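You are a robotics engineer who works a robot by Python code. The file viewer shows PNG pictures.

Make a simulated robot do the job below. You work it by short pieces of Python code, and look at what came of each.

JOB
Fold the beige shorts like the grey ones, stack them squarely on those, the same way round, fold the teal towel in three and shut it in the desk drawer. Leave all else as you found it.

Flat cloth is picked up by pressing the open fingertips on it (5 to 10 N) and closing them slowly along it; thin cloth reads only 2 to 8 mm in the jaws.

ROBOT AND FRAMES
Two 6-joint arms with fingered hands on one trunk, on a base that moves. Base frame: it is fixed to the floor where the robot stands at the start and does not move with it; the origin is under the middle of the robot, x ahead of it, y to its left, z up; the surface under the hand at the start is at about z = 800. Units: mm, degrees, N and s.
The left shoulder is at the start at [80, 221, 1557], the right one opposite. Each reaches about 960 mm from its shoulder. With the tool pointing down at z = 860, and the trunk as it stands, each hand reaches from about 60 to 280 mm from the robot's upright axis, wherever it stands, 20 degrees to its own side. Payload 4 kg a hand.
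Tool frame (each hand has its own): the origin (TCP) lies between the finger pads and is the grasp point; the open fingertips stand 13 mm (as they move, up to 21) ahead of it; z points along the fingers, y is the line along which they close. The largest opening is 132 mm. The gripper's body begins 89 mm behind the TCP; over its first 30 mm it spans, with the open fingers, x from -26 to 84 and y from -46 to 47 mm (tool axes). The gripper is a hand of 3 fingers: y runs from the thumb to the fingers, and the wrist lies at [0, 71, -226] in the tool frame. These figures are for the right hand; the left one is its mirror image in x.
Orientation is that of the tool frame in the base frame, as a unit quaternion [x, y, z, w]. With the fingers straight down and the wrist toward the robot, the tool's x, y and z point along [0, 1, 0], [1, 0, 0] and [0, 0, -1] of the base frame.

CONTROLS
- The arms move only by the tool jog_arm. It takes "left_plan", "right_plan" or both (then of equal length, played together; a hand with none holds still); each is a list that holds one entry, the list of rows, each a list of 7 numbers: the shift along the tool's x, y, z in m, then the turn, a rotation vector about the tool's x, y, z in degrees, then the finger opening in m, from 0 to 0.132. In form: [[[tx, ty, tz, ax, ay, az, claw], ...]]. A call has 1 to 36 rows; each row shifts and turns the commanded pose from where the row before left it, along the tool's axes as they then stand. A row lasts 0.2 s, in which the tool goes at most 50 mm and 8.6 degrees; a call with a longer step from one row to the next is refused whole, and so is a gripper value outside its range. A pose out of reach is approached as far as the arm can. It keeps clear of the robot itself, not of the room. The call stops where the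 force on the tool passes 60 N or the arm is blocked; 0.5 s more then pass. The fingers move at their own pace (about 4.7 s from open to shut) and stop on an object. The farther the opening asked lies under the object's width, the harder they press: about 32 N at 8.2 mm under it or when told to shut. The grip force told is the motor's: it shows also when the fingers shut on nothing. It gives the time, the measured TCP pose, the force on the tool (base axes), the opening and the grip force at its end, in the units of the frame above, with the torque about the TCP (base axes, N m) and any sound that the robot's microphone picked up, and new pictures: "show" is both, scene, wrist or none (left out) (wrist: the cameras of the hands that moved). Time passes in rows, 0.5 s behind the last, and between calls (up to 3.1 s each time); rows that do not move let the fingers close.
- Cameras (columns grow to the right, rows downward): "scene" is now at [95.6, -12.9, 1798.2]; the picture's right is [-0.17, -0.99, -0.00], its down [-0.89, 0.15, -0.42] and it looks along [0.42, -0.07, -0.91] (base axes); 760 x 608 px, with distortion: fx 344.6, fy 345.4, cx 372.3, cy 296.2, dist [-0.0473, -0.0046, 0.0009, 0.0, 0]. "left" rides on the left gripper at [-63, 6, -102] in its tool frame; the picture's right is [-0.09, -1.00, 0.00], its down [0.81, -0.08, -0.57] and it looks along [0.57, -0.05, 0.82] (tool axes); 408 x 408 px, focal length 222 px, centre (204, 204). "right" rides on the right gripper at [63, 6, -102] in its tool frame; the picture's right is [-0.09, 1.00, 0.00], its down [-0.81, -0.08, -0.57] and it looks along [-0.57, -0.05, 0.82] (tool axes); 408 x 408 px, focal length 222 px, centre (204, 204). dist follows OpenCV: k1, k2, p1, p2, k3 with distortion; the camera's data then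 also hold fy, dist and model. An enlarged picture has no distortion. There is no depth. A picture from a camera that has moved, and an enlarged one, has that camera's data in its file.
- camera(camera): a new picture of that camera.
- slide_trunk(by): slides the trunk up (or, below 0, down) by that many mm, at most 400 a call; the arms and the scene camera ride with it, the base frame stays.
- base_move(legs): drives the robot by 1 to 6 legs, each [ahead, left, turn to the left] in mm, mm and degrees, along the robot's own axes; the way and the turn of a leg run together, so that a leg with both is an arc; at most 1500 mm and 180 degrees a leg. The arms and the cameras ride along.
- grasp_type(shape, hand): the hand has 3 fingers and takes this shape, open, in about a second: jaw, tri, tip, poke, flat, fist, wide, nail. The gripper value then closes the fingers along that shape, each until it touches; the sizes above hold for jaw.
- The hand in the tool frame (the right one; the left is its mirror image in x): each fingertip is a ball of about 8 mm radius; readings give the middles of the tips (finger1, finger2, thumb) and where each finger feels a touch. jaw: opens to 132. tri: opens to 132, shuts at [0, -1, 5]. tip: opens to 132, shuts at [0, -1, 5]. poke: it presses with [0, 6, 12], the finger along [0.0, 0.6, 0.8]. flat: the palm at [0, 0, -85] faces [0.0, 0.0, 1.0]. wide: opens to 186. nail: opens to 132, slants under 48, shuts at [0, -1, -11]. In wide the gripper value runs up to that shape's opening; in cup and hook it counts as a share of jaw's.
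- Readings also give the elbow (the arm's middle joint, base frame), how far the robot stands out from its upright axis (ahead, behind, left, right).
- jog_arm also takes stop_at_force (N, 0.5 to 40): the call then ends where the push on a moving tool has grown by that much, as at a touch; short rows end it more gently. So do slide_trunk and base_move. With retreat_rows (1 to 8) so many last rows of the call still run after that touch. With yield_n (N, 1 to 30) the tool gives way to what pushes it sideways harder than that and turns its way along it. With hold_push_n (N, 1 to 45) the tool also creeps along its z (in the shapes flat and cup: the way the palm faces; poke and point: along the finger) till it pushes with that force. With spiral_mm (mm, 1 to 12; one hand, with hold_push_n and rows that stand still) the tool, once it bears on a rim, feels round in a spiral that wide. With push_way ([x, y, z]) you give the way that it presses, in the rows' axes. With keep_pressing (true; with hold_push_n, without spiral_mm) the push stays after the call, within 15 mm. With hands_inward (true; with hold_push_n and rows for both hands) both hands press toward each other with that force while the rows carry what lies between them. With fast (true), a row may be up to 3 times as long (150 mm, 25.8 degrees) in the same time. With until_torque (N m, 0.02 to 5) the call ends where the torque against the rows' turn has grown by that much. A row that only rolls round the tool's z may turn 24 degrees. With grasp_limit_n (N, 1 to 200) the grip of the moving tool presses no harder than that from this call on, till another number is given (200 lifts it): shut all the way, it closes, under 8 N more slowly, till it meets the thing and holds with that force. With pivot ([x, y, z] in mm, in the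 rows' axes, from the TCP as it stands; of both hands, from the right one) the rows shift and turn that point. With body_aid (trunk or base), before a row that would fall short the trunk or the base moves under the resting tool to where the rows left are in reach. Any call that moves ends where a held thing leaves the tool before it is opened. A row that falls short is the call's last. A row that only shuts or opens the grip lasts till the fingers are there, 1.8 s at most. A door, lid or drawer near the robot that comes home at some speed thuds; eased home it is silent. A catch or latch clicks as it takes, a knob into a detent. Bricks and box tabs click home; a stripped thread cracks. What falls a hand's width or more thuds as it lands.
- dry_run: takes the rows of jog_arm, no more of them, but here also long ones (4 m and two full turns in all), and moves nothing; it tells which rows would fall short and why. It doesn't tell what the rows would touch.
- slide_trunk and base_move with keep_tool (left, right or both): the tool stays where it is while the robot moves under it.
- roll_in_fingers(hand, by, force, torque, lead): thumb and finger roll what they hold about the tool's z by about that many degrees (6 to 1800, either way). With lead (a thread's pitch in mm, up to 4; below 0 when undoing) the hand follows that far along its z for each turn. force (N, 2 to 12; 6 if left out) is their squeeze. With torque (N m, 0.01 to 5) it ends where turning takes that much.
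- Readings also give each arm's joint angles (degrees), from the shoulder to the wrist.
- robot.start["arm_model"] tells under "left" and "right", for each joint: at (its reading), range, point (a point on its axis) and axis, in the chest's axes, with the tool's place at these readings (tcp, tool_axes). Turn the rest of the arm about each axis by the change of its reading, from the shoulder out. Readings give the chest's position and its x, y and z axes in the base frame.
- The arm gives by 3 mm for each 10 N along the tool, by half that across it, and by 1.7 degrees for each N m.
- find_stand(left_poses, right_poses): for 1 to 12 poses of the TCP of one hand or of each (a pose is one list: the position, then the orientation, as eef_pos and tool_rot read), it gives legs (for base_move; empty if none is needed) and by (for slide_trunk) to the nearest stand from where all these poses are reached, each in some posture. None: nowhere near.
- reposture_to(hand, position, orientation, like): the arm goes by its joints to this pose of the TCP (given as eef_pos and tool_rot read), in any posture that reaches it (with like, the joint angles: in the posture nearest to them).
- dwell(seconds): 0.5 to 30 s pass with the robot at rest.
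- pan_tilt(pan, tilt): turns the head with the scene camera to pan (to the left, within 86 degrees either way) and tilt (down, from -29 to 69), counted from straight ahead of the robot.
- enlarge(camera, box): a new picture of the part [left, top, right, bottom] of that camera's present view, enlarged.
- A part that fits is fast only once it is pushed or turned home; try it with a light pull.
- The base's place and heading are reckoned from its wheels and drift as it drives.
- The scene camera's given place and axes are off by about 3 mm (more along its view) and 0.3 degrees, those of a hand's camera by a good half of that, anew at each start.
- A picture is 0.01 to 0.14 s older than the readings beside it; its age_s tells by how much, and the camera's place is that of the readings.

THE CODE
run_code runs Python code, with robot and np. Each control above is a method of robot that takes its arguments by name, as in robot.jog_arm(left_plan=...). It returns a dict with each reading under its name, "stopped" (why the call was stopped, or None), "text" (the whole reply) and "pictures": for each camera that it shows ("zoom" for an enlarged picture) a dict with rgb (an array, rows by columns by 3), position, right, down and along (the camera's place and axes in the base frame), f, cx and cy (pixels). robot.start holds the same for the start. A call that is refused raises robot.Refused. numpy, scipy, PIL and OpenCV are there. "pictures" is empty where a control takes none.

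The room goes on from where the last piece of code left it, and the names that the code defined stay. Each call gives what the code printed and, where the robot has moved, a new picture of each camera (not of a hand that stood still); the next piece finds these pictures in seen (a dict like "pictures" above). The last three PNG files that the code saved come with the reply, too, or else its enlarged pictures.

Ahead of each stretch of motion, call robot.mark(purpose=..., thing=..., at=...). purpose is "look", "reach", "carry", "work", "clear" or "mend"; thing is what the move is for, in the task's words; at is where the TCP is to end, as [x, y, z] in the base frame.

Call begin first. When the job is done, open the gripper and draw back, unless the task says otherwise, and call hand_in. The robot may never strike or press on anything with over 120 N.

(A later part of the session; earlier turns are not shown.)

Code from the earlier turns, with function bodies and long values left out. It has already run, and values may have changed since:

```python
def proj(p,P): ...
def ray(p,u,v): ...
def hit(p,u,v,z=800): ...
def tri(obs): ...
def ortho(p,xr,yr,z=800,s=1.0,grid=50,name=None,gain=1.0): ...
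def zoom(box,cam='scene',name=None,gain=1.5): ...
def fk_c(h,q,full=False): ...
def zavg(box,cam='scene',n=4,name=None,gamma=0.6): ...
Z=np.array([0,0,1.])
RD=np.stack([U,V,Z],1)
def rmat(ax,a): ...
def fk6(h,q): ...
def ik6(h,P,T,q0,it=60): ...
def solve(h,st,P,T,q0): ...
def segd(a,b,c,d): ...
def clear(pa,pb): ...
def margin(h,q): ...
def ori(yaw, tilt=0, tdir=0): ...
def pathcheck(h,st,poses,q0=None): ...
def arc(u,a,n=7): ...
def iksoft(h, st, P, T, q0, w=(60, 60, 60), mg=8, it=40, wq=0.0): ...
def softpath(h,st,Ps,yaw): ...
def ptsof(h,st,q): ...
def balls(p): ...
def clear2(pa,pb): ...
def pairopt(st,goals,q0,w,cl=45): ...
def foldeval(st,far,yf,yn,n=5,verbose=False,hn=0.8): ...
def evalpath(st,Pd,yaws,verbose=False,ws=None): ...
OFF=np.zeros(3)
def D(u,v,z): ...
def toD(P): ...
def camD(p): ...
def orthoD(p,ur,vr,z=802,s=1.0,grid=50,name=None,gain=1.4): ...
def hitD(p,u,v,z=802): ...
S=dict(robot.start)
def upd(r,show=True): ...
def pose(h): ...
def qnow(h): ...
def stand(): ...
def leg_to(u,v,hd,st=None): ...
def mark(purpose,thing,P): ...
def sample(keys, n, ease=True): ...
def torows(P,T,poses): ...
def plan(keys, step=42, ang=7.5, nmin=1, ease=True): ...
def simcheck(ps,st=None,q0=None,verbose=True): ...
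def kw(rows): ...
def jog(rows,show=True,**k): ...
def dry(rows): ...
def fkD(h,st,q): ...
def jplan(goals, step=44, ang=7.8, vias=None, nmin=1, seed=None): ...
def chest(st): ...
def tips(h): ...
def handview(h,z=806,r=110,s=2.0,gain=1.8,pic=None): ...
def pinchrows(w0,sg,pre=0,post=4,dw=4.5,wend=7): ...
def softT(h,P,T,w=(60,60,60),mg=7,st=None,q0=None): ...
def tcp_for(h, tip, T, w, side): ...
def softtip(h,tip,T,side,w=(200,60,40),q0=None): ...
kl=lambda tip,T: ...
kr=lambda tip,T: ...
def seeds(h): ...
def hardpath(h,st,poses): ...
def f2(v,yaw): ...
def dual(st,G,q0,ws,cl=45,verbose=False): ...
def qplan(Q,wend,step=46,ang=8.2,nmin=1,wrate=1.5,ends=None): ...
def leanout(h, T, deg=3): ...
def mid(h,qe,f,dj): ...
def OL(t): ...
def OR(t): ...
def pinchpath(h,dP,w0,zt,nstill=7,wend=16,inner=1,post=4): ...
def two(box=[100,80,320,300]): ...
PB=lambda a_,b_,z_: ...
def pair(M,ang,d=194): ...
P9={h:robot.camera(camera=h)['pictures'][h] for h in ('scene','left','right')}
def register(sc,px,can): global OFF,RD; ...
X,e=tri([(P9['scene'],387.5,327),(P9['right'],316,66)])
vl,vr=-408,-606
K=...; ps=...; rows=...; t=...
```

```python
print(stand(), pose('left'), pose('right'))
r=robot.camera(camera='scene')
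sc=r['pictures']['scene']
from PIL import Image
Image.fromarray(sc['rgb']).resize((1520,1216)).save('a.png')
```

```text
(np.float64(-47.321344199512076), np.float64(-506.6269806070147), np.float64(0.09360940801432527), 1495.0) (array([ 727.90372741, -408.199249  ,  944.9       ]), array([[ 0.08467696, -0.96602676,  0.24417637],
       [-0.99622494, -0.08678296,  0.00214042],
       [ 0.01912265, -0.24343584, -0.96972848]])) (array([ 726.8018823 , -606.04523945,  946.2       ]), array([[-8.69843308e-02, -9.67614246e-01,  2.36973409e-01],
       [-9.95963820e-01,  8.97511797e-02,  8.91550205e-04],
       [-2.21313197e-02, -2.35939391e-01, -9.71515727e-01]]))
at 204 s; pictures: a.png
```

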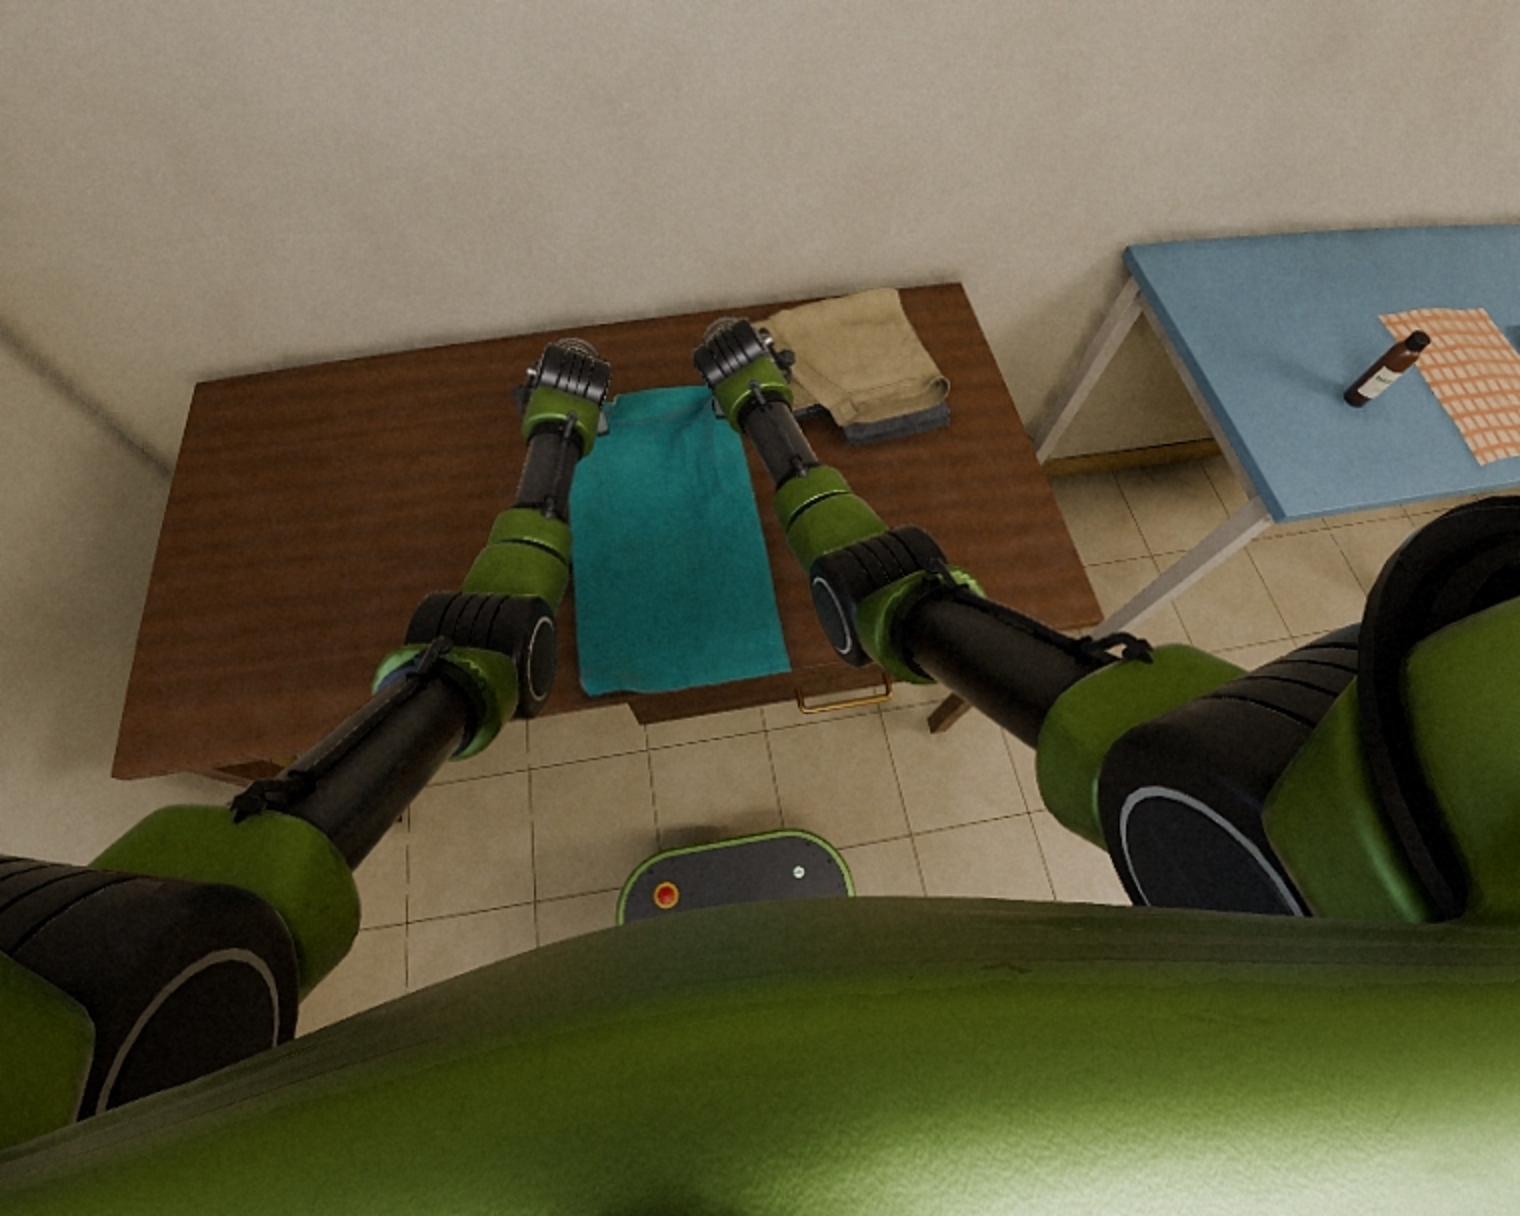

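```python
z1=zavg([240,150,430,360],name='a.png',n=3,gamma=0.7)
im=orthoD(z1,(300,900),(-750,-250),z=804,s=2,grid=50,name='b.png',gain=1.8)
two([0,0,408,408])
print(tips('left'),tips('right'),qnow('left'),qnow('right'))
print({k:v for k,v in S.items() if k not in('text','pictures')})
```

```text
[[ 718.57023096 -397.13765246  940.20245531]
 [ 720.90519729 -420.31519448  940.84236014]
 [ 736.18713995 -407.45312957  947.09052105]] [[ 719.04642822 -617.01358915  941.6219833 ]
 [ 718.44123574 -593.75516498  941.0839802 ]
 [ 735.31971152 -606.22831811  948.07164835]] [ -13.    34.4   52.2  -24.   -35.9 -148.7] [ -12.5   34.    53.2  -22.7  -36.6 -149.9]
{'stopped': None, 'time_s': 204.4, 'left_eef_pos': [776.9, -323.2, 944.9], 'left_tool_rot': [0.762, -0.636, 0.086, -0.088], 'left_force': [-0.6, -1.1, 1.2], 'left_torque': [0.11, 0.03, 0.08], 'left_width': 13.9, 'left_grip_force': 31.5, 'left_shape': 'jaw', 'left_fingertips': [[-11.9, 9.2, 2.3], [11.4, 8.8, 2.2], [0.0, -8.6, -0.1]], 'left_joint angles': [-13.0, 34.4, 0.0, 52.2, -24.0, -35.9, -148.7], 'left_elbow': [314.0, -297.0, 1207.0], 'right_eef_pos': [794.1, -520.3, 946.2], 'right_tool_rot': [0.703, -0.701, 0.076, -0.092], 'right_force': [0.1, -0.3, -0.4], 'right_torque': [0.06, 0.05, 0.04], 'right_width': 12.6, 'right_grip_force': 32.2, 'right_shape': 'jaw', 'right_fingertips': [[11.7, 7.6, 2.6], [-11.4, 10.4, 3.0], [-0.6, -8.7, 0.2]], 'right_joint angles': [-12.5, 34.0, 0.0, 53.2, -22.7, -36.6, -149.9], 'right_elbow': [344.0, -630.0, 1206.0], 'trunk travel left (down, up)': [-748.0, 92.0], 'robot x, y, heading': [14.1, -492.9, 5.4], 'stands out': [820.0, 290.0, 310.0, 310.0], 'chest position': [19.8, -491.1, 1495.0], 'chest axes': [[0.9956, 0.0938, -0.0036], [-0.0938, 0.9956, 0.0], [0.0036, 0.0003, 1.0]], 'head pan, tilt':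 [-9.6, 64.7], 'arm_model': {'left': {'at': [-29.57, 40.59, 0.0, 40.64, 20.64, -115.62, 32.77], 'range': [[-107.0, 107.0], [-66.0, 124.0], [0.0, 0.0], [2.0, 147.0], [-164.0, 164.0], [-115.0, 115.0], [-172.0, 172.0]], 'point': [[75.0, 223.4, 103.6], [75.3, 223.2, 0.0], [139.3, 187.0, -85.2], [313.4, 88.2, -259.1], [402.6, 37.6, -313.0], [602.6, -75.9, -347.7], [557.9, -76.1, -401.6]], 'axis': [[-0.003, 0.0015, 1.0], [-0.4935, -0.8697, -0.0002], [0.0, 0.0, 0.0], [-0.4935, -0.8697, -0.0002], [-0.86, 0.488, 0.1492], [-0.4161, -0.8399, 0.3484], [0.6381, 0.0032, 0.7699]], 'slides': [False, False, False, False, False, False, False], 'tcp': [533.3, -76.8, -573.7], 'tool_axes': [[-0.0007, 1.0, -0.0035], [1.0, 0.0007, 0.0061], [0.0061, -0.0035, -1.0]]}, 'right': {'at': [29.61, 26.71, 0.0, 53.89, -20.42, -115.17, -32.56], 'range': [[-107.0, 107.0], [-66.0, 124.0], [0.0, 0.0], [2.0, 147.0], [-164.0, 164.0], [-115.0, 115.0], [-172.0, 172.0]], 'point': [[75.0, -218.3, 104.3], [75.3, -218.5, 0.7], [119.6, -243.6, -99.6], [252.3, -319.0, -316.5], [341.0, -369.3, -371.5], [540.6, -482.7, -408.7], [495.9, -482.7, -462.5]], 'axis': [[0.003, -0.0015, -1.0], [-0.494, -0.8694, -0.0002], [0.0, 0.0, 0.0], [-0.494, -0.8694, -0.0002], [0.8583, -0.4876, -0.1599], [-0.4145, -0.8424, 0.3443], [-0.6389, -0.0001, -0.7693]], 'slides': [False, False, False, False, False, False, False], 'tcp': [471.0, -482.8, -634.7], 'tool_axes': [[0.0005, 1.0, -0.0005], [1.0, -0.0005, 0.0051], [0.0051, -0.0005, -1.0]]}}, "left joints allow a turn about the tool's z of": [10.0, -60.0], "right joints allow a turn about the tool's z of": [60.0, -10.0], 'left_mean force': [1.13, 0.43, 5.64], 'right_mean force': [0.46, -1.23, -0.28], 'stopped in row 4 (left hand)': 'the held thing left the tool; the commanded pose is now the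 measured one', 'left_touch': [None, None, [-1.4, -26.1, 14.5]]}
at 204 s; pictures: a.png, b.png, d.png
```

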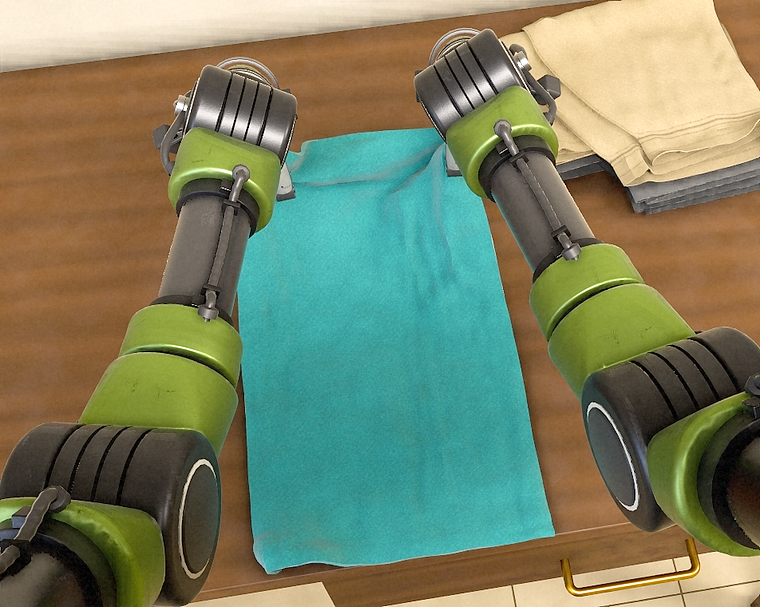

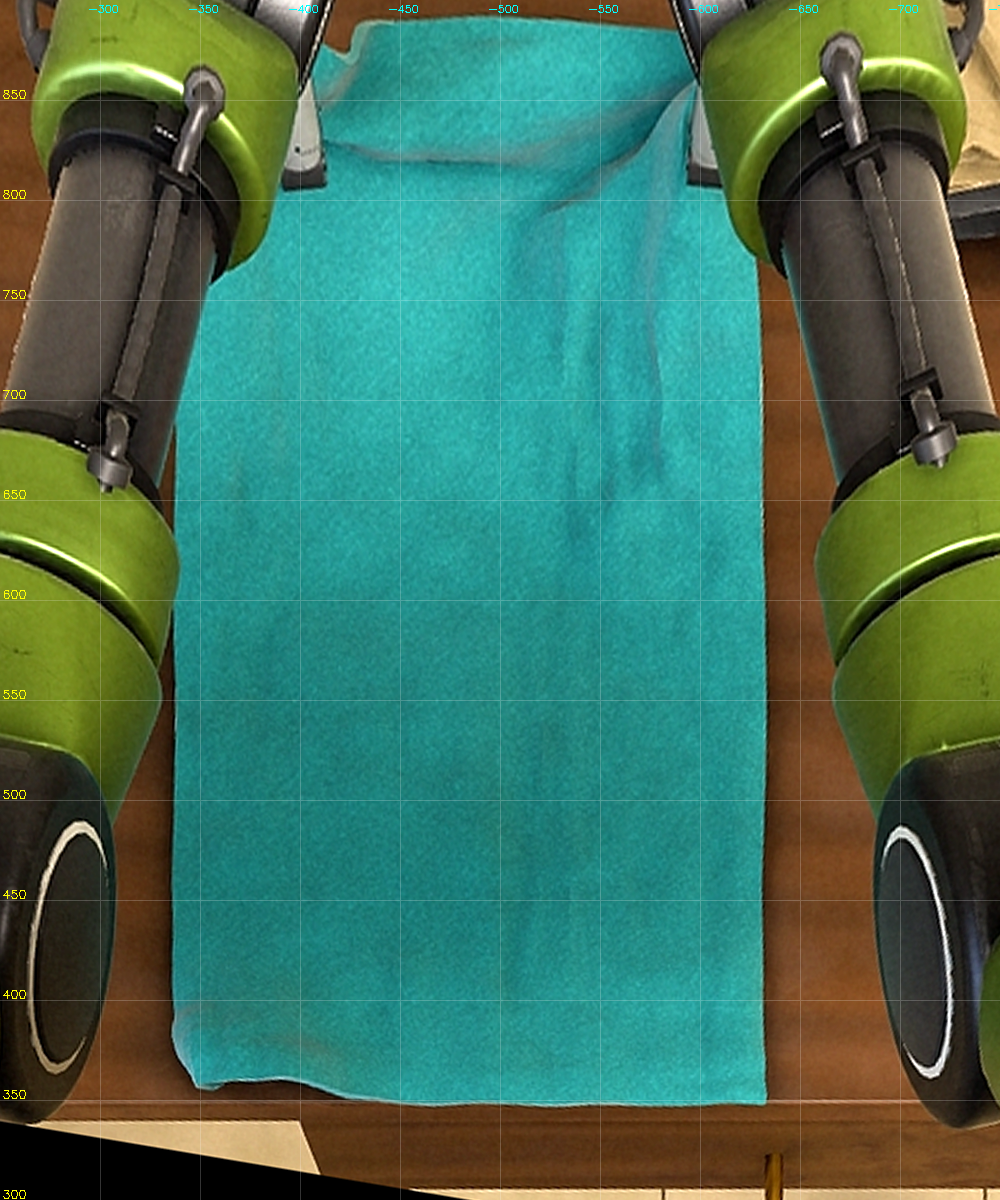

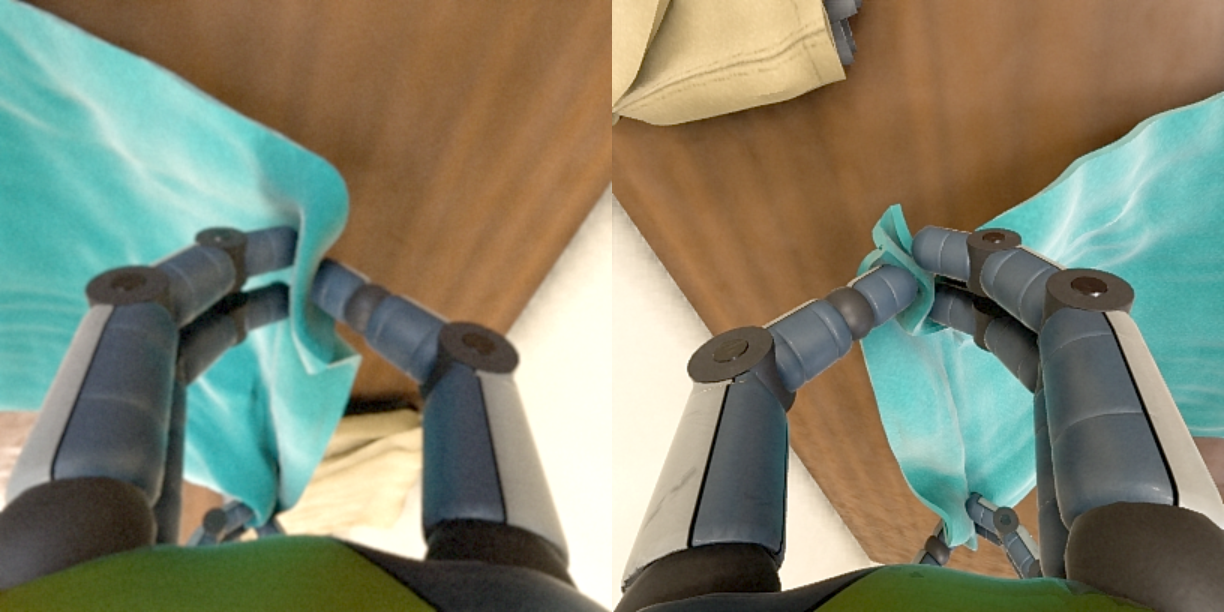

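```python
keys={'left':[((742,-392,1020),ori(185,14,0),0)],'right':[((742,-594,1020),ori(175,14,0),0)]}
rows,ps=plan(keys,step=18)
simcheck(ps); dry(rows)
mark('work','teal towel',(742,-594,1020))
r=jog(rows)
z1=zavg([240,150,430,360],name='a.png',n=3,gamma=0.7)
im=orthoD(z1,(300,900),(-750,-250),z=804,s=2,grid=50,name='b.png',gain=1.8)
two([0,0,408,408])
```

```text
n 6 err [0, 0, 0, 0, 0, 0] 
 minmargin 13 clear 76 max u 742 {'left': array([ -10.,   36.,   62.,  -16.,  -46., -159.]), 'right': array([ -14.,   38.,   59.,  -20.,  -46., -153.])}
every row is in reach
left fingertips at the last pose, as now bent (base frame): [[779.0, -295.0, 1015.0], [783.0, -319.0, 1017.0], [797.0, -304.0, 1023.0]]
right fingertips at the last pose, as now bent (base frame): [[800.0, -519.0, 1016.0], [798.0, -495.0, 1016.0], [815.0, -507.0, 1023.0]]
t 207.0 stopped None stand [-4.730e+01 -5.066e+02  1.000e-01  1.495e+03]
  left [ 741.3 -391.6 1020.6] F [0.  0.  0.9] w 13.9 g 32.1 q [-11.2, 35.3, 0.0, 63.3, -17.1, -46.5, -157.7]
  right [ 741.5 -594.1 1020.6] F [ 0.1  0.6 -1.5] w 12.6 g 31.9 q [-13.3, 36.3, 0.0, 61.6, -19.6, -46.6, -154.4]
at 207 s; pictures: scene, right, left, a.png, b.png, d.png
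```

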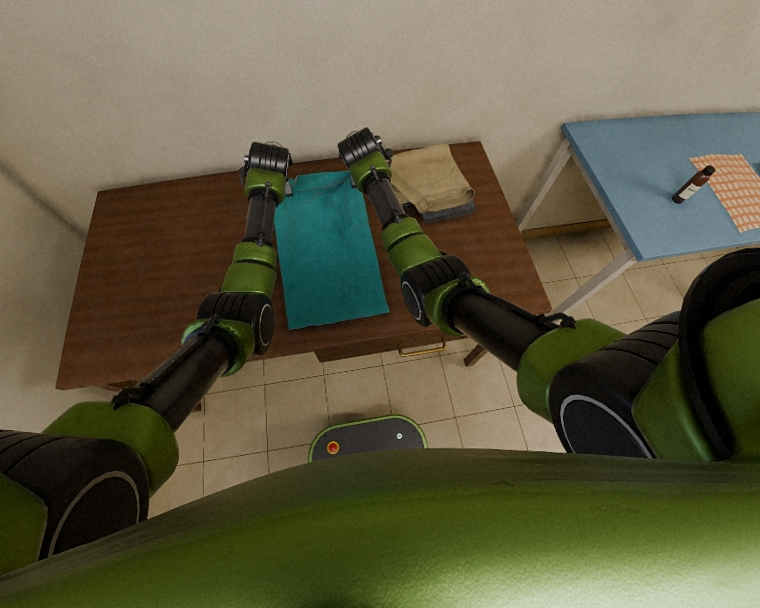

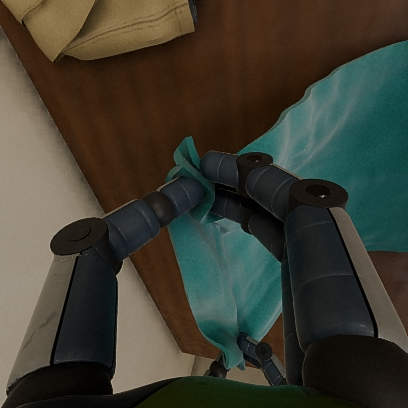

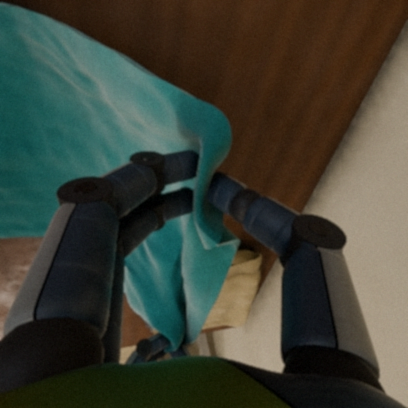

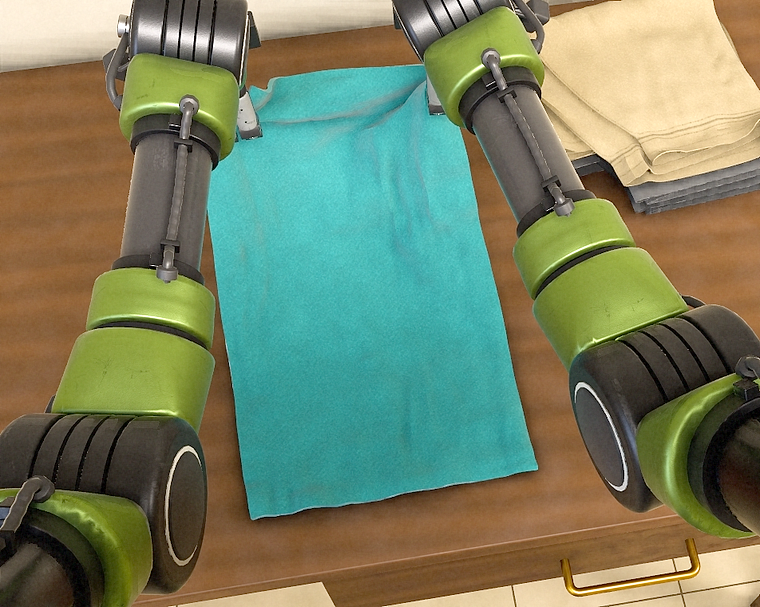

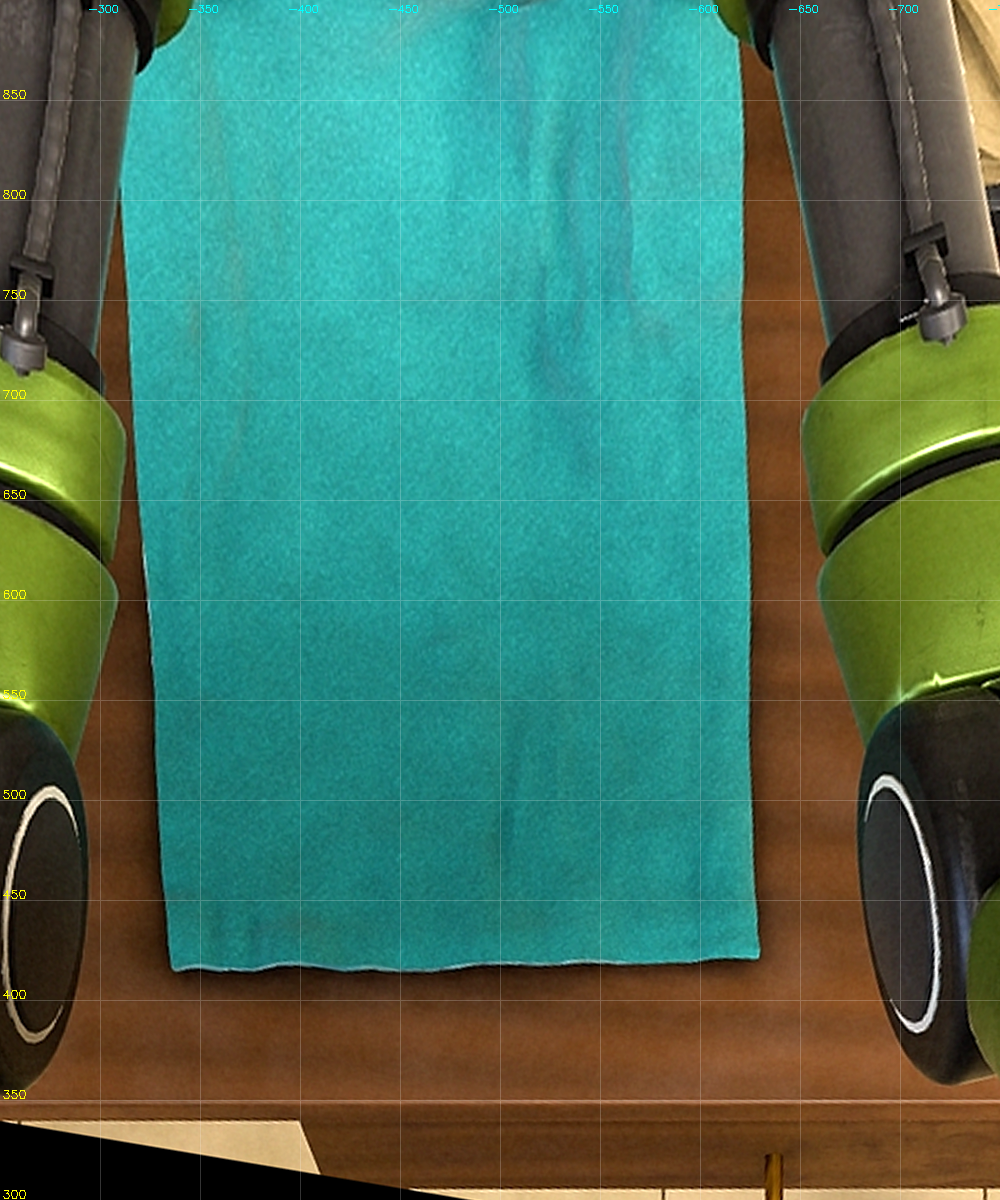

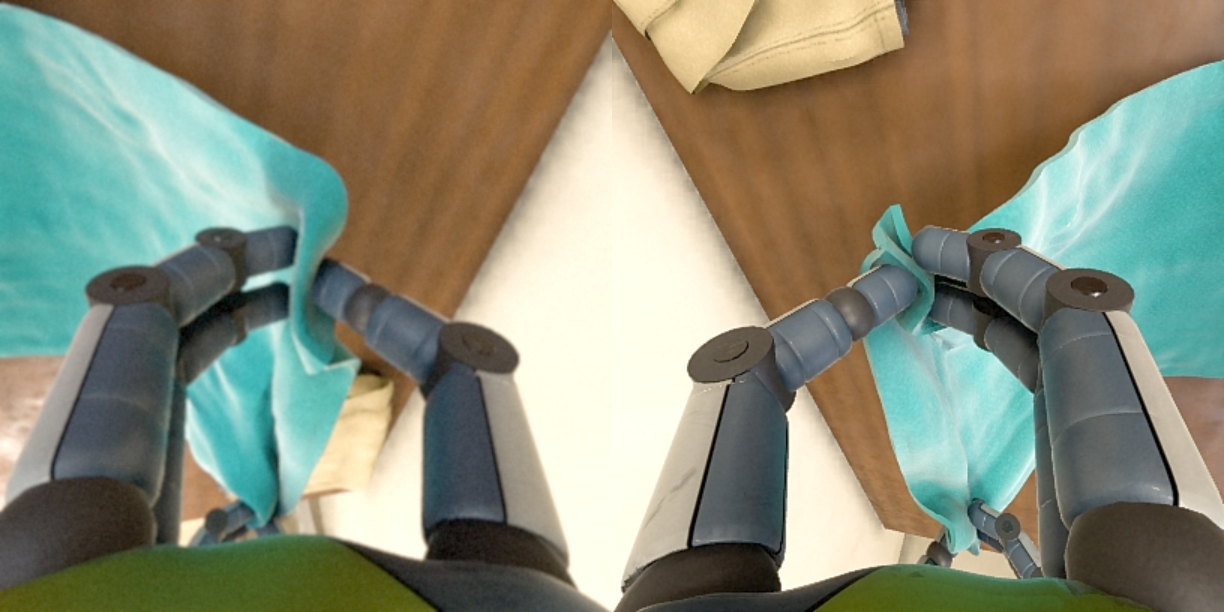

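```python
mark('work','teal towel',(612,-585,836))
r=robot.slide_trunk(by=-80); upd(r)
def kk(v,yaw): return [((715,v,925),ori(yaw,17,0),0),((668,v-1,890),ori(yaw,23,0),0),((628,v-2,852),ori(yaw,28,0),0)]
keys={'left':kk(-384,185),'right':kk(-586,175)}
rows,ps=plan(keys,step=22)
simcheck(ps); dry(rows)
z1=zavg([220,130,440,360],name='a.png',n=2,gamma=0.7)
two([0,0,408,408])
```

```text
t 208.6 stopped None stand [-4.7300e+01 -5.0660e+02  1.0000e-01  1.4152e+03]
  left [ 741.1 -391.7  941.2] F [-0.  -0.2  2.2] w 13.9 g 31.8 q [-11.2, 35.3, 0.0, 63.3, -17.1, -46.5, -157.7]
  right [ 741.1 -594.1  940.8] F [-0.3  0.  -1.4] w 12.6 g 32.0 q [-13.3, 36.3, 0.0, 61.6, -19.6, -46.6, -154.4]
n 12 err [0, 0, 0, 0, 0, 0, 0, 0, 0, 0, 0, 0] 
 minmargin 13 clear 80 max u 738 {'left': array([ -13.,    9.,   82.,  -34.,  -29., -140.]), 'right': array([ -19.,   11.,   79.,  -43.,  -32., -130.])}
every row is in reach
left fingertips at the last pose, as now bent (base frame): [[667.0, -300.0, 844.0], [671.0, -324.0, 846.0], [683.0, -309.0, 856.0]]
right fingertips at the last pose, as now bent (base frame): [[689.0, -524.0, 845.0], [687.0, -500.0, 845.0], [702.0, -512.0, 855.0]]
at 209 s; pictures: scene, right, left, a.png, d.png
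```

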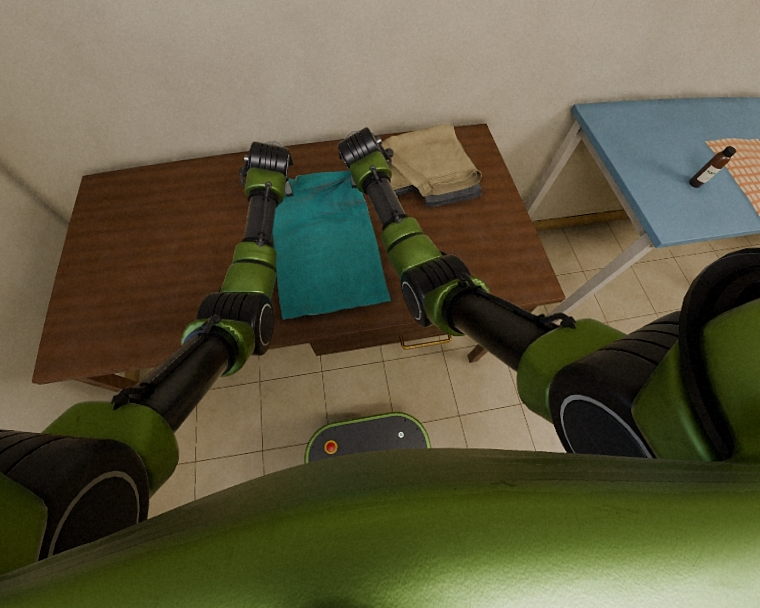

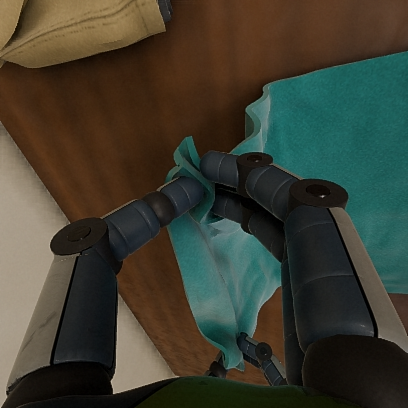

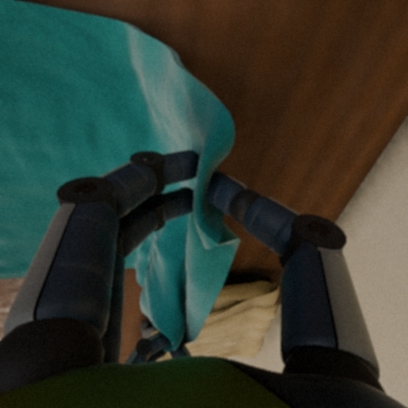

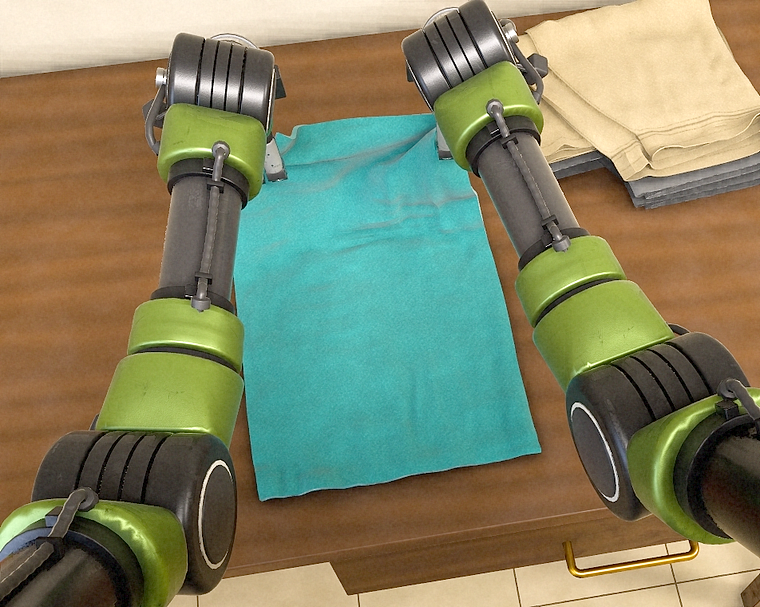

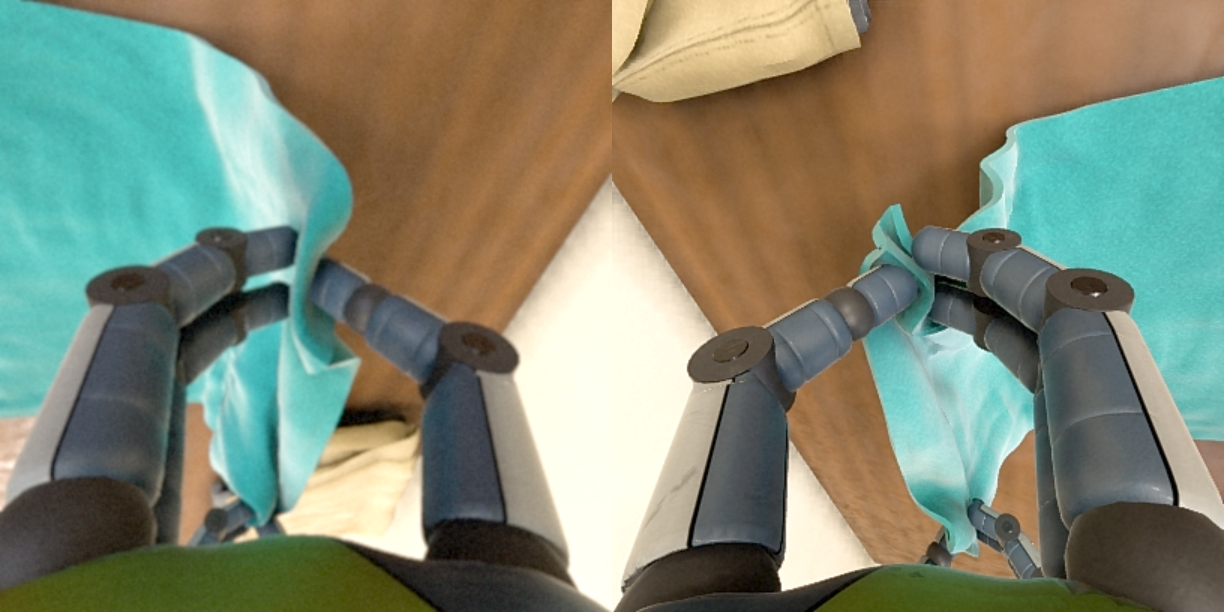

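```python
print(hitD(seen['right'],268,84,805),hitD(seen['right'],400,42,805),hitD(seen['left'],128,25,805),hitD(seen['left'],5,0,805))
for px in [(259,499),(541,452),(472,183)]: print(hitD(z1,*px,805))
Image.fromarray(np.hstack([orthoD(seen['left'],(400,850),(-500,-250),z=805,s=2,grid=50,gain=2),orthoD(seen['right'],(400,850),(-750,-500),z=805,s=2,grid=50,gain=2)])).save('b.png')
```

```text
[ 709.8 -620.2  805. ] [ 615.6 -634.2  805. ] [ 698.8 -325.5  805. ] [ 619.1 -327.4  805. ]
[ 416.4 -335.5  805. ]
[ 420.6 -629.4  805. ]
[ 787.3 -614.2  805. ]
at 209 s; pictures: b.png
```

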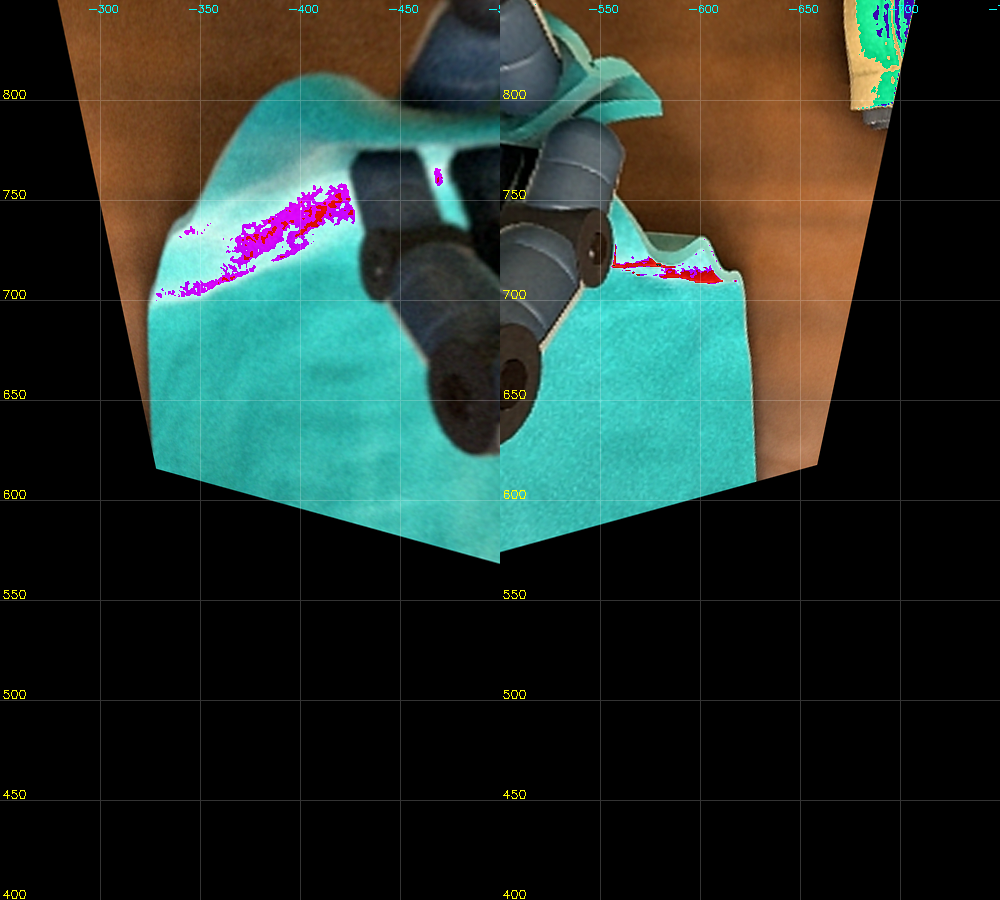

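```python
def kk(v,yaw): return [((728,v-3,920),ori(yaw,16,0),0),((685,v,895),ori(yaw,21,0),0),((640,v,862),ori(yaw,26,0),0),((607,v,836),ori(yaw,30,0),0)]
keys={'left':kk(-384,185),'right':kk(-586,175)}
rows,ps=plan(keys,step=22)
simcheck(ps); dry(rows)
mark('work','teal towel',(607,-586,836))
r=jog(rows)
z1=zavg([220,130,440,360],name='a.png',n=2,gamma=0.7)
im=orthoD(z1,(350,850),(-750,-250),z=806,s=2,grid=50,name='b.png',gain=1.8)
two([0,0,408,408])
```

```text
n 14 err [0, 0, 0, 0, 0, 0, 0, 0, 0, 0, 0, 0, 0, 0] 
 minmargin 14 clear 80 max u 740 {'left': array([ -14.,    5.,   83.,  -41.,  -25., -133.]), 'right': array([ -21.,    8.,   80.,  -51.,  -30., -122.])}
every row is in reach
left fingertips at the last pose, as now bent (base frame): [[646.0, -300.0, 828.0], [649.0, -324.0, 830.0], [662.0, -309.0, 840.0]]
right fingertips at the last pose, as now bent (base frame): [[668.0, -523.0, 828.0], [666.0, -499.0, 828.0], [680.0, -512.0, 839.0]]
t 212.0 stopped None stand [-4.7300e+01 -5.0660e+02  1.0000e-01  1.4152e+03]
  left [ 606.9 -384.5  835.8] F [ 0.1 -1.3  1.9] w 13.7 g 32.2 q [-14.9, 5.1, 0.0, 83.3, -42.6, -25.6, -131.0]
  right [ 607.5 -586.1  836. ] F [ 0.3  0.3 -2.1] w 12.4 g 32.2 q [-20.1, 7.0, 0.0, 80.8, -50.7, -29.1, -122.1]
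at 212 s; pictures: scene, right, left, a.png, b.png, d.png
```

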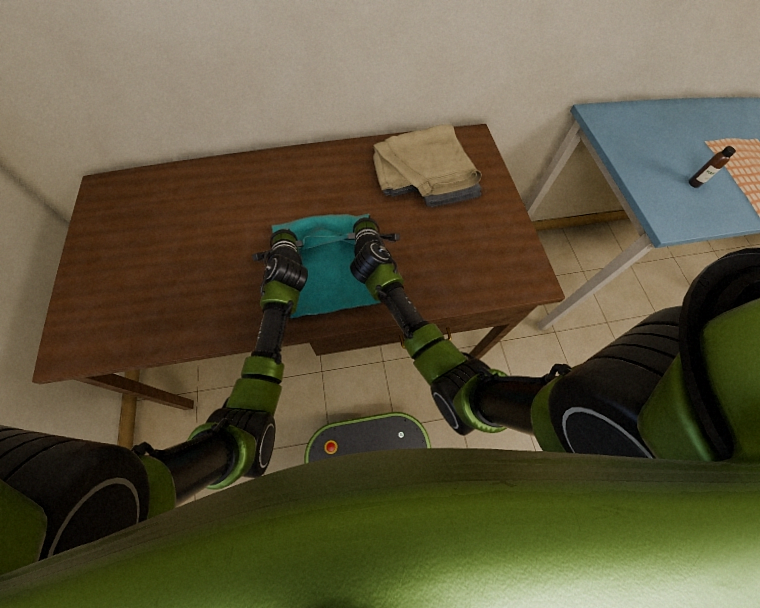

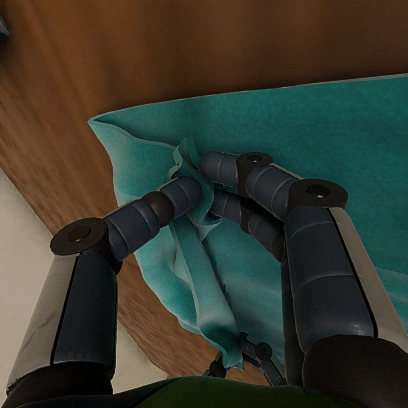

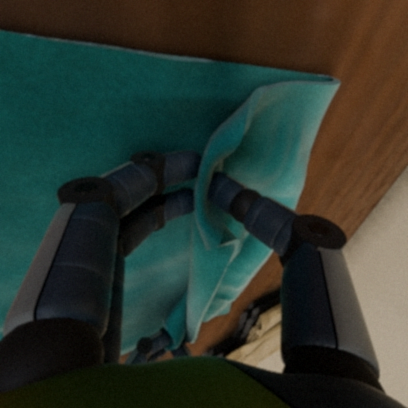

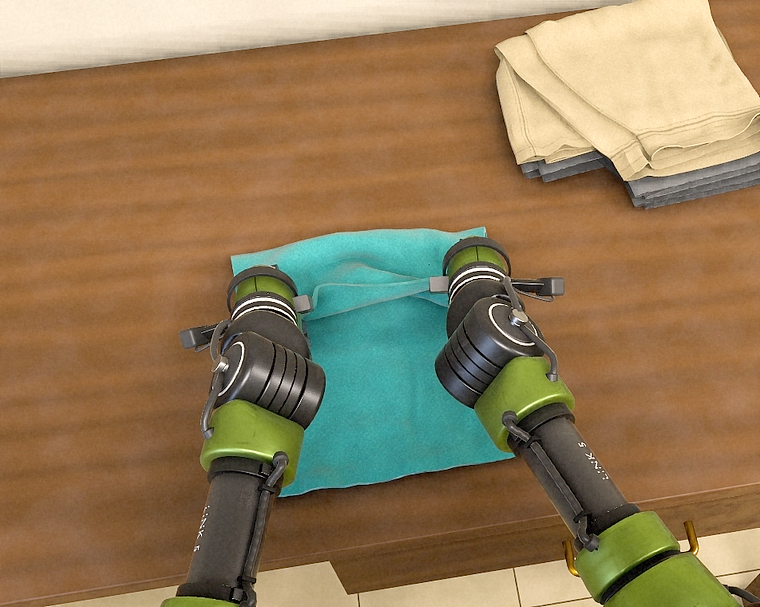

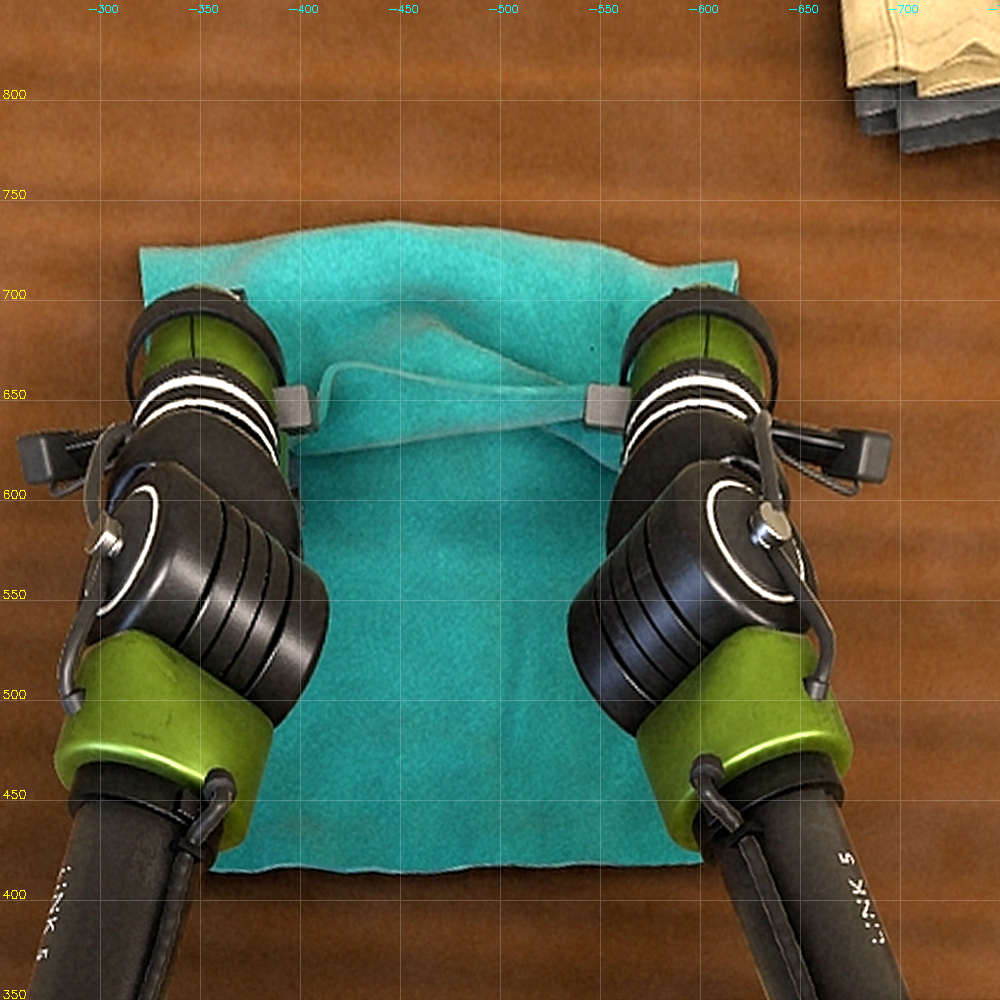

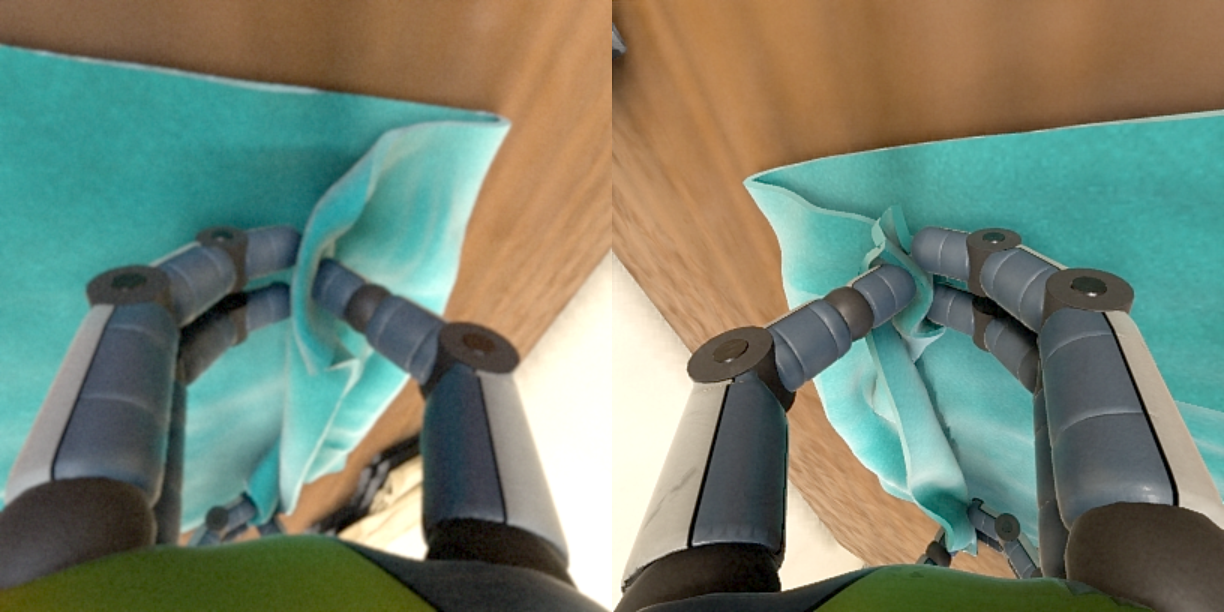

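```python
z2=zavg([285,205,385,275],name='a.png',n=4,gamma=0.8)
zl=zavg([100,40,360,380],cam='left',n=3,name='b.png',gamma=0.7)
zr=zavg([60,90,320,400],cam='right',n=3,name='c.png',gamma=0.7)
```

```text
at 212 s; pictures: a.png, b.png, c.png
```

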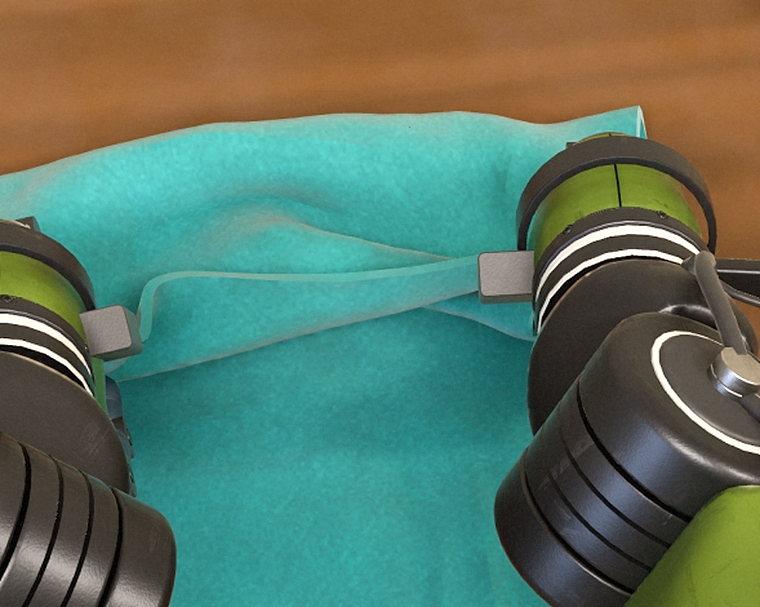

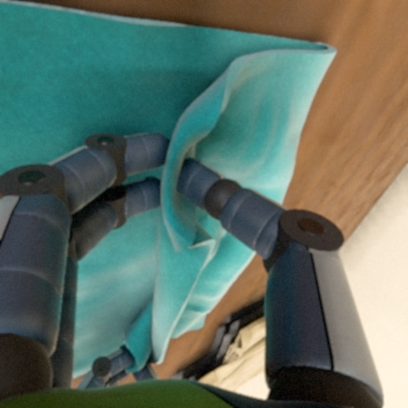

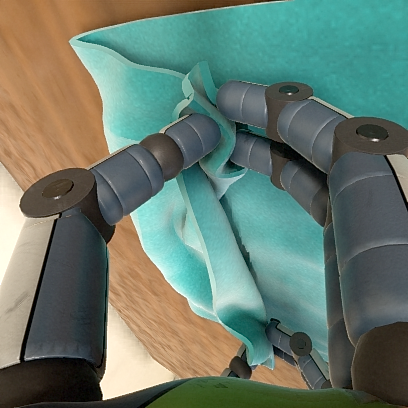

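```python
def ztip(w): return 4.5+8*np.sin(np.pi*np.clip(w,0,132)/132)
def thumbT(w): return np.array([0,-(w/2+8.5),ztip(w)-0.5])
def fingT(w): return np.array([0,(w/2+8.5),ztip(w)+0.3])
ps={};rows={}
for h,yaw,sv in (('left',185,1),('right',175,-1)):
    P,T=pose(h); th0=tips(h)[2]; print(h,th0)
    tilt=[27,23,19,15,11,8,6,4,4,4,4,4,4,4]
    ws=[18,23,28,33,38,43,48,52,56,56,56,56,56,56]
    du=[0,-1,-3,-7,-13,-21,-30,-40,-50,-60,-68,-73,-76,-78]
    zz=[839,838,836,833,830,828,826,825.5,825.5,826,832,846,864,880]
    L=[]
    for t,w,d,z in zip(tilt,ws,du,zz):
        Tn=ori(yaw,t,0); th=np.array([th0[0]+d,th0[1]+sv*(-d)*0.18,z]); Pn=th-Tn@thumbT(w)
        L.append((Pn,Tn,w))
    print(np.round([ (p+t@fingT(w))[2] for p,t,w in L]))
    ps[h]=L; rows[h]=torows(P,T,L)
print(np.round(rows['left'],3))
simcheck(ps); dry(rows)
```

```text
left [ 615.00103553 -383.52083747  839.41677032]
[822. 822. 821. 819. 819. 819. 818. 820. 820. 820. 826. 840. 858. 874.]
right [ 615.18715783 -586.28363811  840.18013255]
[822. 822. 821. 819. 819. 819. 818. 820. 820. 820. 826. 840. 858. 874.]
[[-0.000e+00  8.000e-03 -7.000e-03 -2.799e+00 -4.750e-01  7.700e-02
   1.800e-02]
 [-0.000e+00  3.000e-03 -2.000e-03 -3.985e+00 -3.490e-01 -0.000e+00
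   2.300e-02]
 [-1.000e-03  4.000e-03 -1.000e-03 -3.985e+00 -3.490e-01  0.000e+00
   2.800e-02]
 [-1.000e-03  6.000e-03 -1.000e-03 -3.985e+00 -3.490e-01  0.000e+00
   3.300e-02]
 [-2.000e-03  8.000e-03 -1.000e-03 -3.985e+00 -3.490e-01 -0.000e+00
   3.800e-02]
 [-2.000e-03  1.000e-02 -2.000e-03 -2.989e+00 -2.610e-01  0.000e+00
   4.300e-02]
 [-2.000e-03  1.100e-02 -1.000e-03 -1.992e+00 -1.740e-01 -0.000e+00
   4.800e-02]
 [-3.000e-03  1.100e-02 -2.000e-03 -1.992e+00 -1.740e-01  0.000e+00
   5.200e-02]
 [-3.000e-03  1.200e-02 -1.000e-03  0.000e+00  0.000e+00  0.000e+00
   5.600e-02]
 [-3.000e-03  1.000e-02 -1.000e-03  0.000e+00  0.000e+00  0.000e+00
   5.600e-02]
 [-2.000e-03  7.000e-03 -7.000e-03  0.000e+00  0.000e+00  0.000e+00
   5.600e-02]
 [-1.000e-03  4.000e-03 -1.400e-02  0.000e+00  0.000e+00  0.000e+00
   5.600e-02]
 [-1.000e-03  2.000e-03 -1.800e-02  0.000e+00  0.000e+00  0.000e+00
   5.600e-02]
 [-0.000e+00  1.000e-03 -1.600e-02  0.000e+00  0.000e+00  0.000e+00
   5.600e-02]]
n 14 err [0, 0, 0, 0, 0, 0, 0, 0, 0, 0, 0, 0, 0, 0] 
 minmargin 11 clear 77 max u 596 {'left': array([ -13.,    3.,  105.,  -13.,  -66., -161.]), 'right': array([ -20.,    5.,  103.,  -19.,  -68., -154.])}
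every row is in reach
left fingertips at the last pose, as now bent (base frame): [[536.0, -299.0, 886.0], [540.0, -322.0, 886.0], [555.0, -307.0, 889.0]]
right fingertips at the last pose, as now bent (base frame): [[560.0, -545.0, 885.0], [557.0, -521.0, 885.0], [575.0, -533.0, 889.0]]
at 212 s; pictures: scene
```

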